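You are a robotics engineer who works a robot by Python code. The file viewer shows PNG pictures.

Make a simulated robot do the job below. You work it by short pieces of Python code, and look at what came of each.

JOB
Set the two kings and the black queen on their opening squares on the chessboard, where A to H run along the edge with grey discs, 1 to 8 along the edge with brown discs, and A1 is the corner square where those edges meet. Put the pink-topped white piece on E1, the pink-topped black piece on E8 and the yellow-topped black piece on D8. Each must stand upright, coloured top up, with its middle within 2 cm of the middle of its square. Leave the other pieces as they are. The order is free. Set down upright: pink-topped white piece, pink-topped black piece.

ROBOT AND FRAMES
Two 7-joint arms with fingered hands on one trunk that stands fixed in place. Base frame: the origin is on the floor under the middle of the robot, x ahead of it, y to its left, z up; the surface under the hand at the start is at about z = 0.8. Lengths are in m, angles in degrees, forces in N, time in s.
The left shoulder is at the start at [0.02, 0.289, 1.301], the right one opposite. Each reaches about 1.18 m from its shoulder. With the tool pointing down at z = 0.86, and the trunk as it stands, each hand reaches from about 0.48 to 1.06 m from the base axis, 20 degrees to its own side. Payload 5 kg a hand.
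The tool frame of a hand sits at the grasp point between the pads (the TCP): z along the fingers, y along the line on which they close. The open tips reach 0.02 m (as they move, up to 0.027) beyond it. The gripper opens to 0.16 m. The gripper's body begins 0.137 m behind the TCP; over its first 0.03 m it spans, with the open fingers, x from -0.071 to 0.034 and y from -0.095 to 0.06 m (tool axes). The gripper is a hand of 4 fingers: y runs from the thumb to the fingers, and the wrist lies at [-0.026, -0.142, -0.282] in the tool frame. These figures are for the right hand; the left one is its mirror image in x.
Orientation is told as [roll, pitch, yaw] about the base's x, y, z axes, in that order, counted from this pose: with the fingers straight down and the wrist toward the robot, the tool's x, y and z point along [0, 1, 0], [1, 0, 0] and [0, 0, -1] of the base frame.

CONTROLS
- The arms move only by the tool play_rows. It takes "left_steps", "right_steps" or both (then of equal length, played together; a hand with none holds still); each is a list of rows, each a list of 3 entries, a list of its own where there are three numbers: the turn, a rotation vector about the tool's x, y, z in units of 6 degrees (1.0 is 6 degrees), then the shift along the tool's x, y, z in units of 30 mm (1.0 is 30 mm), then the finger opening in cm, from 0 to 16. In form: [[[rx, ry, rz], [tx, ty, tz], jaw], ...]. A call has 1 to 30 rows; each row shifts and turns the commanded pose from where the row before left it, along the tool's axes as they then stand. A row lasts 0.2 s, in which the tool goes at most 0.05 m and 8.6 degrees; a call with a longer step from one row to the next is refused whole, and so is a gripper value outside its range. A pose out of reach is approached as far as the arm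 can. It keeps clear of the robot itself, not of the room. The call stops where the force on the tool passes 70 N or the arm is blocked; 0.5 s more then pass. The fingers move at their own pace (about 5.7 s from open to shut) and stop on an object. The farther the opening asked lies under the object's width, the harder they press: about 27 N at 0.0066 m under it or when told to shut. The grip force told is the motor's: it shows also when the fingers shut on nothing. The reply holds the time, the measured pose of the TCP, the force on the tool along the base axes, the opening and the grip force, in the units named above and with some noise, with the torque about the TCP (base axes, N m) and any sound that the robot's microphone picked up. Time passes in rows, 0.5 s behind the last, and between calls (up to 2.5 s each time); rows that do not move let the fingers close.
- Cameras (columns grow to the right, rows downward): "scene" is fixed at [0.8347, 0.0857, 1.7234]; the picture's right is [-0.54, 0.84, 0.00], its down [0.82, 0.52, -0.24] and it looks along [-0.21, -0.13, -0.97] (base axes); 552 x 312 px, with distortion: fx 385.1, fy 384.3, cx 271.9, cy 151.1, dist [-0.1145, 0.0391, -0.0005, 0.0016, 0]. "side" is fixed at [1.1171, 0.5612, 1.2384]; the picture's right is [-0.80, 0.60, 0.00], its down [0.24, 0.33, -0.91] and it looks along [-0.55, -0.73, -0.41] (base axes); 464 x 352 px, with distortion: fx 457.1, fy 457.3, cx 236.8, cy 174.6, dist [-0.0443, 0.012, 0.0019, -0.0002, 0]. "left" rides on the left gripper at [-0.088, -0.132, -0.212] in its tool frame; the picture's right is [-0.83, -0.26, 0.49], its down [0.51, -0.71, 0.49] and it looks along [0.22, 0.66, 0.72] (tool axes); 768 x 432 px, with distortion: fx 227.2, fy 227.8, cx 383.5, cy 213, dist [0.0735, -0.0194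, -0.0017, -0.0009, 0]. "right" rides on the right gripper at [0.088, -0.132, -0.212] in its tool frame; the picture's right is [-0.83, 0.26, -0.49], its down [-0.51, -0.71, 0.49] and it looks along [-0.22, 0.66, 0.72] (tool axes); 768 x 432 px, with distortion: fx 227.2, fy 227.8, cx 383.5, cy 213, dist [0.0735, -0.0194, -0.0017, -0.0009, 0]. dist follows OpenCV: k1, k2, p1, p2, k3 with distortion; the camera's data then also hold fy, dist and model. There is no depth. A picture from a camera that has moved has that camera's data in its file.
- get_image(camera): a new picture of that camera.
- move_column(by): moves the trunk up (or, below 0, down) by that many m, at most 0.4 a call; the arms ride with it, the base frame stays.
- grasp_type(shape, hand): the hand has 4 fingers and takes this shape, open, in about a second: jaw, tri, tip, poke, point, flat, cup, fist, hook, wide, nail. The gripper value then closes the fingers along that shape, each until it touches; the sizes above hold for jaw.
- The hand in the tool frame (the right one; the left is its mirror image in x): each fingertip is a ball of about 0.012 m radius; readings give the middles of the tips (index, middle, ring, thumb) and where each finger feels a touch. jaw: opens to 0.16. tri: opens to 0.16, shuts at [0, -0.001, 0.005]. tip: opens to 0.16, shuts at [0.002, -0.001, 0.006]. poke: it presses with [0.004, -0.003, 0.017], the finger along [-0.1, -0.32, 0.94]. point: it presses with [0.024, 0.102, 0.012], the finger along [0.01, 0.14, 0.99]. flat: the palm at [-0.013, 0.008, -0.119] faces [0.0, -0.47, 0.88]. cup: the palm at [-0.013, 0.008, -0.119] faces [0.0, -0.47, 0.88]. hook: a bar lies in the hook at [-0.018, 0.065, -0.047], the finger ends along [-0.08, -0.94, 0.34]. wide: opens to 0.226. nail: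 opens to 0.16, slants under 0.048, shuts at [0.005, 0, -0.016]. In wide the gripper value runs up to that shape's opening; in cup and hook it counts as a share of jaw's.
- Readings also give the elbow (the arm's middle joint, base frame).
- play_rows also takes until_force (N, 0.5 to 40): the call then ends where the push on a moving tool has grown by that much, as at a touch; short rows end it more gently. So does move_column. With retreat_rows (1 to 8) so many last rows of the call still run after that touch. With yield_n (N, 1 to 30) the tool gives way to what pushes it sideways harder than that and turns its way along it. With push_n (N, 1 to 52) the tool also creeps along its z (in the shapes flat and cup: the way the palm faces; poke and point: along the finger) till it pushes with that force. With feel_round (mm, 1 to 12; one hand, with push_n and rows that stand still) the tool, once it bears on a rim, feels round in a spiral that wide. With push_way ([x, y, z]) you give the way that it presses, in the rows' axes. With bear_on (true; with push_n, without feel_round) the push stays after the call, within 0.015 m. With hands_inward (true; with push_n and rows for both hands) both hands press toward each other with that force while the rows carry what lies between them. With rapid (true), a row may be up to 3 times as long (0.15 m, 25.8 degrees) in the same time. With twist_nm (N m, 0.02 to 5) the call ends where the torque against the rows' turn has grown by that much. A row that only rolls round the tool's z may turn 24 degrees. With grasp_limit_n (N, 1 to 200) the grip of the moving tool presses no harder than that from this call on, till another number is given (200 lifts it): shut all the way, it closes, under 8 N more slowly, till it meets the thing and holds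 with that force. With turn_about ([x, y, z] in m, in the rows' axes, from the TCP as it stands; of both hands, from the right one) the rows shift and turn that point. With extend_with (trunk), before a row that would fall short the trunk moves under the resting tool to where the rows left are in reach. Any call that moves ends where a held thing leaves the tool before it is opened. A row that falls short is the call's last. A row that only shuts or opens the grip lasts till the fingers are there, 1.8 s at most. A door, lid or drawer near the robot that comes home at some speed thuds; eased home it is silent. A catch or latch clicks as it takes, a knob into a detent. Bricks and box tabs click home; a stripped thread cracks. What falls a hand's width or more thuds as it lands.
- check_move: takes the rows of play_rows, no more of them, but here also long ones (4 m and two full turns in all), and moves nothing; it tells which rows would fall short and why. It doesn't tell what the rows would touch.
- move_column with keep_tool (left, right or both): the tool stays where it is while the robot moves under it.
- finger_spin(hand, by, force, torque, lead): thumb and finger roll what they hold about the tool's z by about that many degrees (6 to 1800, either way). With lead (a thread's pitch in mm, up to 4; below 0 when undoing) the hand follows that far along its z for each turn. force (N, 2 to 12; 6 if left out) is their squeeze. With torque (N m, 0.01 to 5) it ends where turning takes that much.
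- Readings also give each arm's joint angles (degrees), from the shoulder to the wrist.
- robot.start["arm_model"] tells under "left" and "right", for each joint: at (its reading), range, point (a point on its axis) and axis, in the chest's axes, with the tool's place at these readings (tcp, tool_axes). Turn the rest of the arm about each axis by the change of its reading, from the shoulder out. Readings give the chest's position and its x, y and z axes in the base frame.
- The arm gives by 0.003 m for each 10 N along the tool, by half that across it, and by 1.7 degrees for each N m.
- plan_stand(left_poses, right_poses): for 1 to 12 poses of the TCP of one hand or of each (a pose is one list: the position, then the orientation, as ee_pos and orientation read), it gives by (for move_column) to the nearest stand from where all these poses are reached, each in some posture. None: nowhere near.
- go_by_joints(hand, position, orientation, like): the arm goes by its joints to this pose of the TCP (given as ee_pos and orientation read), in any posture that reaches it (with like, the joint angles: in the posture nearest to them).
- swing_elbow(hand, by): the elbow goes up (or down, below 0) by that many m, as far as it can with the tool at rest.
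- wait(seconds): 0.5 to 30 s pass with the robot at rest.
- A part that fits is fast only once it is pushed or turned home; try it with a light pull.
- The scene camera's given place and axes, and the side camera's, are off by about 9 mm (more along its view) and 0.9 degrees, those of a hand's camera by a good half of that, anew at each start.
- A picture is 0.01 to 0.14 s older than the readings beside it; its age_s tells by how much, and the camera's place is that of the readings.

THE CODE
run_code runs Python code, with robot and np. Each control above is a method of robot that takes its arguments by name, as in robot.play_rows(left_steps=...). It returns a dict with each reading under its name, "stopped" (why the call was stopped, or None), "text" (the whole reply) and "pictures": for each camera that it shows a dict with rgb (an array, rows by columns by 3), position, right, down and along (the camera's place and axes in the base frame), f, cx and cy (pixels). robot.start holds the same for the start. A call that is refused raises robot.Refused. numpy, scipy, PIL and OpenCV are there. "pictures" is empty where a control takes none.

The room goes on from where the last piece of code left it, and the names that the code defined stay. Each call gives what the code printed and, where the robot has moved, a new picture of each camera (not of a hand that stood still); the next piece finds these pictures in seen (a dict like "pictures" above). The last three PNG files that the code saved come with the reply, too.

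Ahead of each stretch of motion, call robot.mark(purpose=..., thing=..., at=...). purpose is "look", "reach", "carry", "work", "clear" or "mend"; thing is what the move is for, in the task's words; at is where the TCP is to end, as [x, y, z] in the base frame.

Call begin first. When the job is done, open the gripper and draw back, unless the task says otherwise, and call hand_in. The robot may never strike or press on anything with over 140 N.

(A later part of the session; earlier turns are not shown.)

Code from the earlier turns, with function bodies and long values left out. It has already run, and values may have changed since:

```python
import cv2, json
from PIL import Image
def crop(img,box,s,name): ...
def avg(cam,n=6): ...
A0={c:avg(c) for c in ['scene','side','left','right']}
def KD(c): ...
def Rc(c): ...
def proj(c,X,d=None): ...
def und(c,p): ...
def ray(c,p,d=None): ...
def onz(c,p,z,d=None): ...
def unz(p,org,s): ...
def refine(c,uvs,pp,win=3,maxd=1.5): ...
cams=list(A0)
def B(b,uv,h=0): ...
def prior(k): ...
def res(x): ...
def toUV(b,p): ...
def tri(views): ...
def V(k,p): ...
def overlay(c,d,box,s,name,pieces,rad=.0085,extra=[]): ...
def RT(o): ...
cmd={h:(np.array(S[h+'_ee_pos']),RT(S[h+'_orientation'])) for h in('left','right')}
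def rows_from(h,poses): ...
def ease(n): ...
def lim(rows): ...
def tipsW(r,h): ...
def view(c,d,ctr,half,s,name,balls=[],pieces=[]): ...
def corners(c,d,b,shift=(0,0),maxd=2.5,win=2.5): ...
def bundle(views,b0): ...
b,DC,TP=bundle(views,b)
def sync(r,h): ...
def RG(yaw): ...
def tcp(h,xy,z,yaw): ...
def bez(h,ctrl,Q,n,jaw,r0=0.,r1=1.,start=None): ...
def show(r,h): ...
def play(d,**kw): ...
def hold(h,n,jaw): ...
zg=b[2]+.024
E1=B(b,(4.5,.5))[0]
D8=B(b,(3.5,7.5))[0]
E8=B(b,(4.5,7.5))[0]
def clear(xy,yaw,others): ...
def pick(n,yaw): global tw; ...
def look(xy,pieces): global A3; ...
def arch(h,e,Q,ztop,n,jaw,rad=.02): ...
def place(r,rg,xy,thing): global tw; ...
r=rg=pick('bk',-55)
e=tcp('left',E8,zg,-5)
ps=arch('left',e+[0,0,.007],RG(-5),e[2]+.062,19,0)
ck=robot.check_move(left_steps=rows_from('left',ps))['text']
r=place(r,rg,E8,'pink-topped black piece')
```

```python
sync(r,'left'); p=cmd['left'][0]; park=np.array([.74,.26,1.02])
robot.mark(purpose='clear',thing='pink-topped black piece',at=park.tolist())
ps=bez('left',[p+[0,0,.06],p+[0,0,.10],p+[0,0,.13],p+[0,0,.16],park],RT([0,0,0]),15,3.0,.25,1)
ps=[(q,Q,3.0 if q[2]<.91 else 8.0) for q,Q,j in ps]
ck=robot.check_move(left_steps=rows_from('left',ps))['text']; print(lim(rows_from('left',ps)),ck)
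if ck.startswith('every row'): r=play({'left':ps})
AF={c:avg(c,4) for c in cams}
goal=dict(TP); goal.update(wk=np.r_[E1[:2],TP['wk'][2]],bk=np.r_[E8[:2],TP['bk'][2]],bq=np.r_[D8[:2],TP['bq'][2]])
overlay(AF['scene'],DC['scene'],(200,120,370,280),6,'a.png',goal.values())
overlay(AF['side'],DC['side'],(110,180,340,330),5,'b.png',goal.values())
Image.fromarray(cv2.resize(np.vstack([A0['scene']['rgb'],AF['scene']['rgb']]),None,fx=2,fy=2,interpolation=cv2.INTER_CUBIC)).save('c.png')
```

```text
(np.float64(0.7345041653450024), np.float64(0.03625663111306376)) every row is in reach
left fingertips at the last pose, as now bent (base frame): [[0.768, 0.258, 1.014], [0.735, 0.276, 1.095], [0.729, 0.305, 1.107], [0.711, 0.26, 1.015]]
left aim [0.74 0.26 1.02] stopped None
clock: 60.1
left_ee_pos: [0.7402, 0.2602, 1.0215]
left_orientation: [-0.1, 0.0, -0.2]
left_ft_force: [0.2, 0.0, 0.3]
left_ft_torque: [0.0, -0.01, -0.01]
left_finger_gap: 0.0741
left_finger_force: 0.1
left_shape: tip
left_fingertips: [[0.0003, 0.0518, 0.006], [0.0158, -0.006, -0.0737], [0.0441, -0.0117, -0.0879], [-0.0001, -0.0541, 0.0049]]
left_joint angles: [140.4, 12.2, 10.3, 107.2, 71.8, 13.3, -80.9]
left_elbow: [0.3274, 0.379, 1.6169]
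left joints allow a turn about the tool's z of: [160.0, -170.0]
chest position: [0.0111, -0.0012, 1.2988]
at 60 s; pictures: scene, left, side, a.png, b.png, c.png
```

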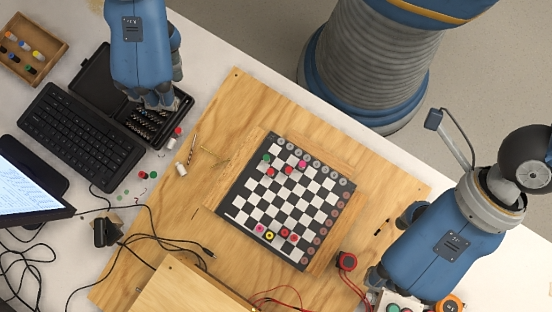

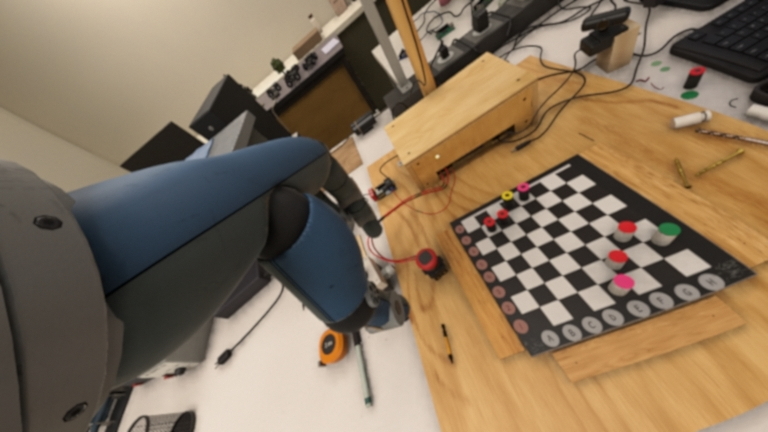

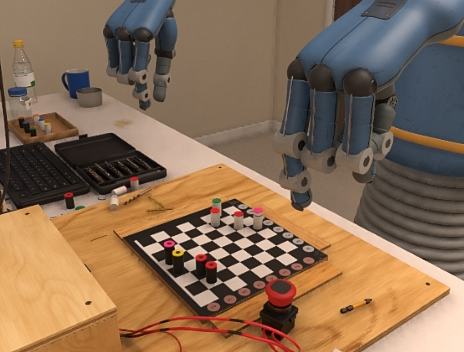

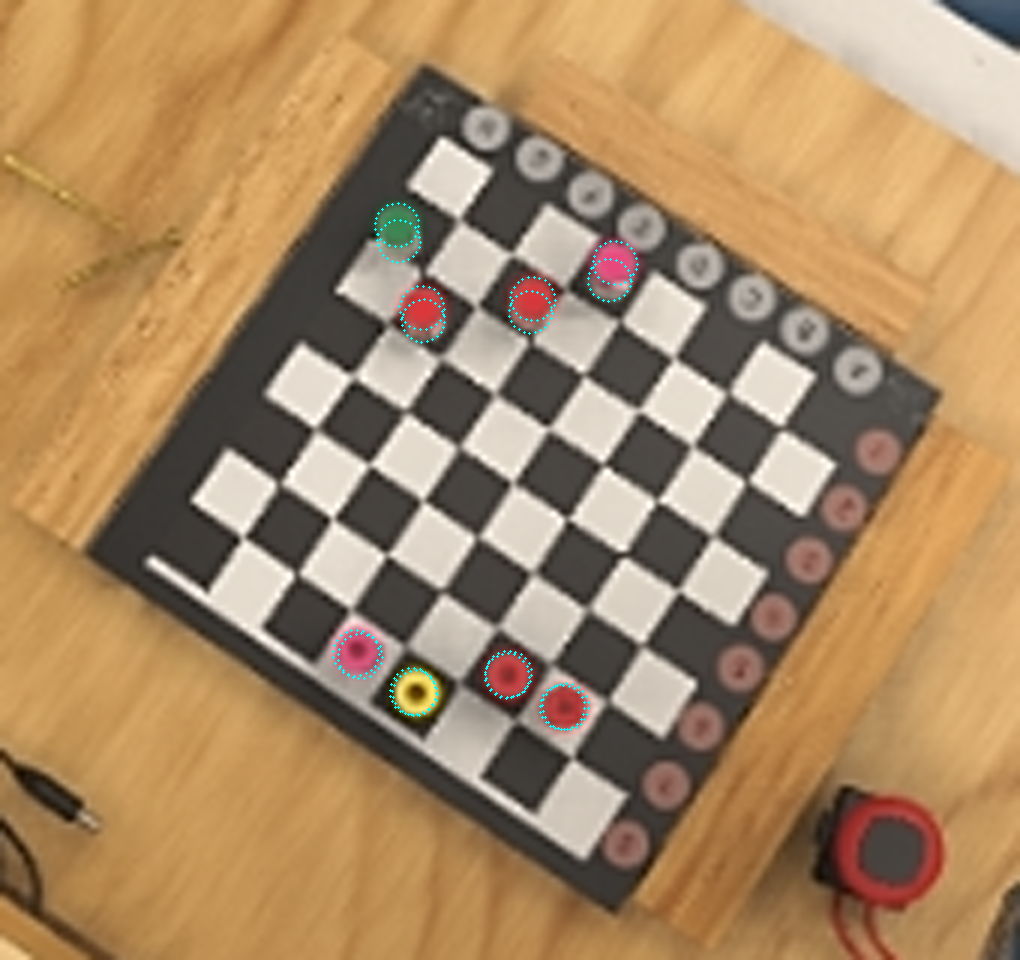

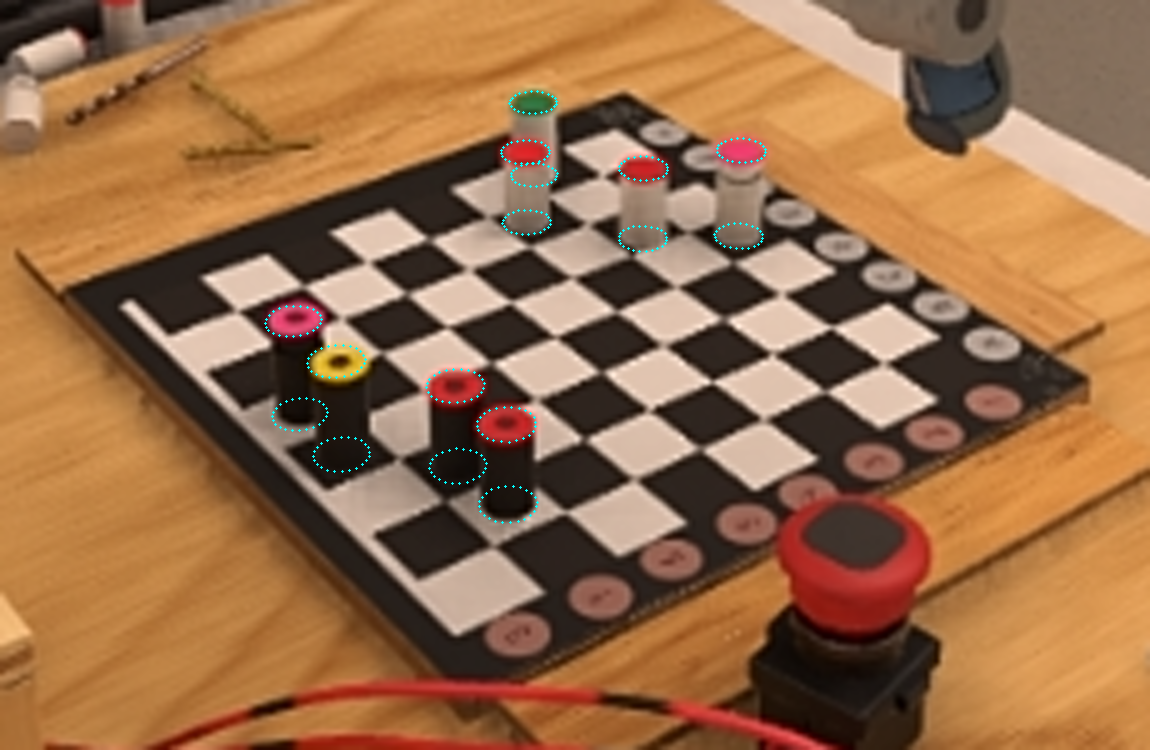

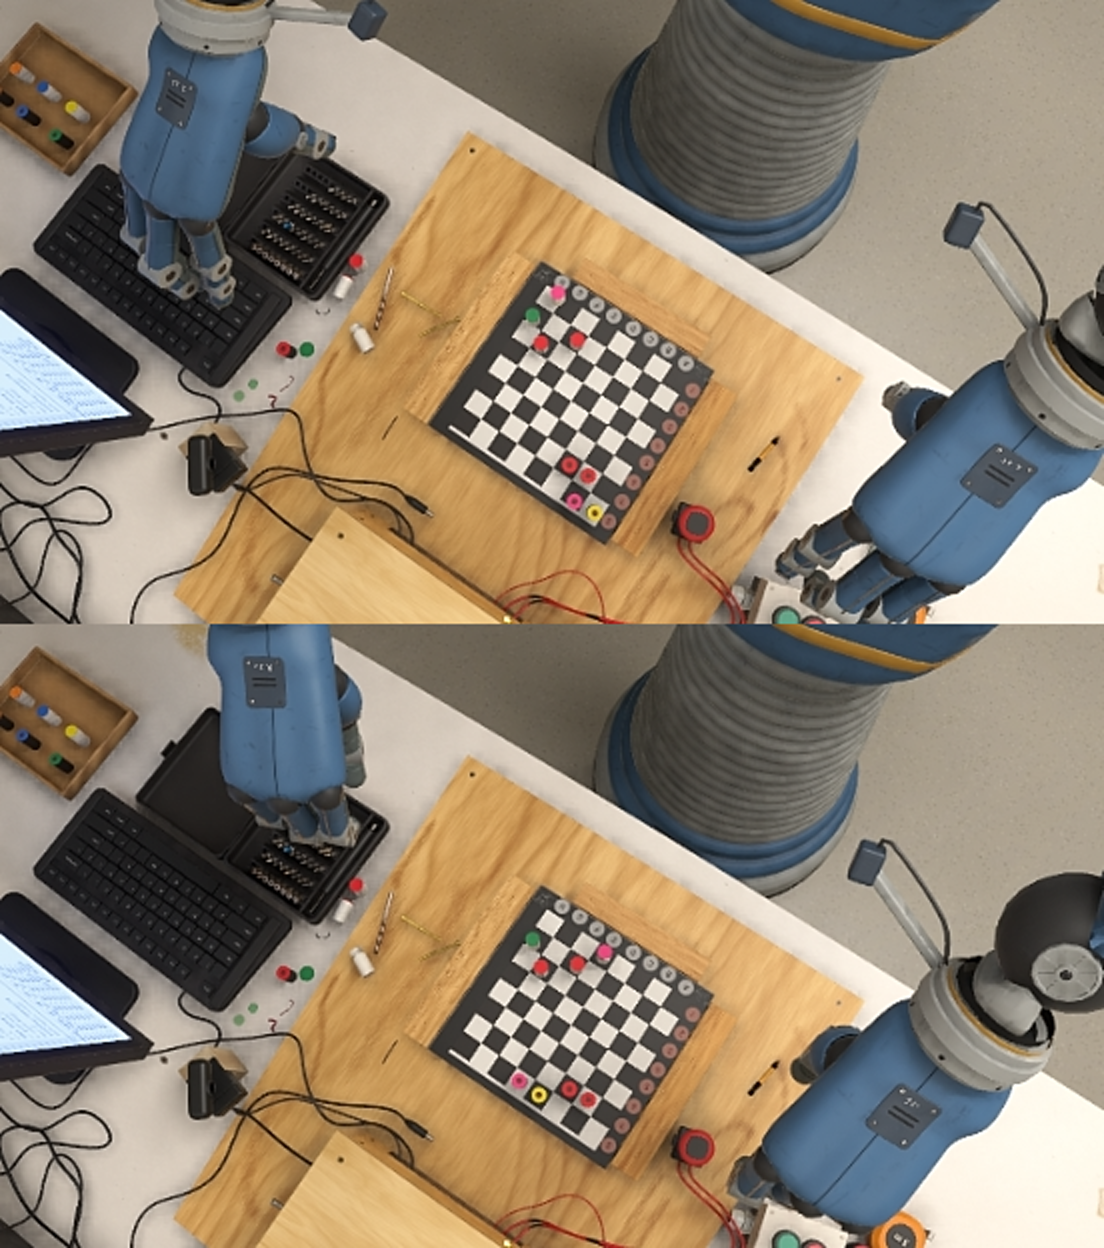

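Request:
hand_in()

```text
Handed in.
```

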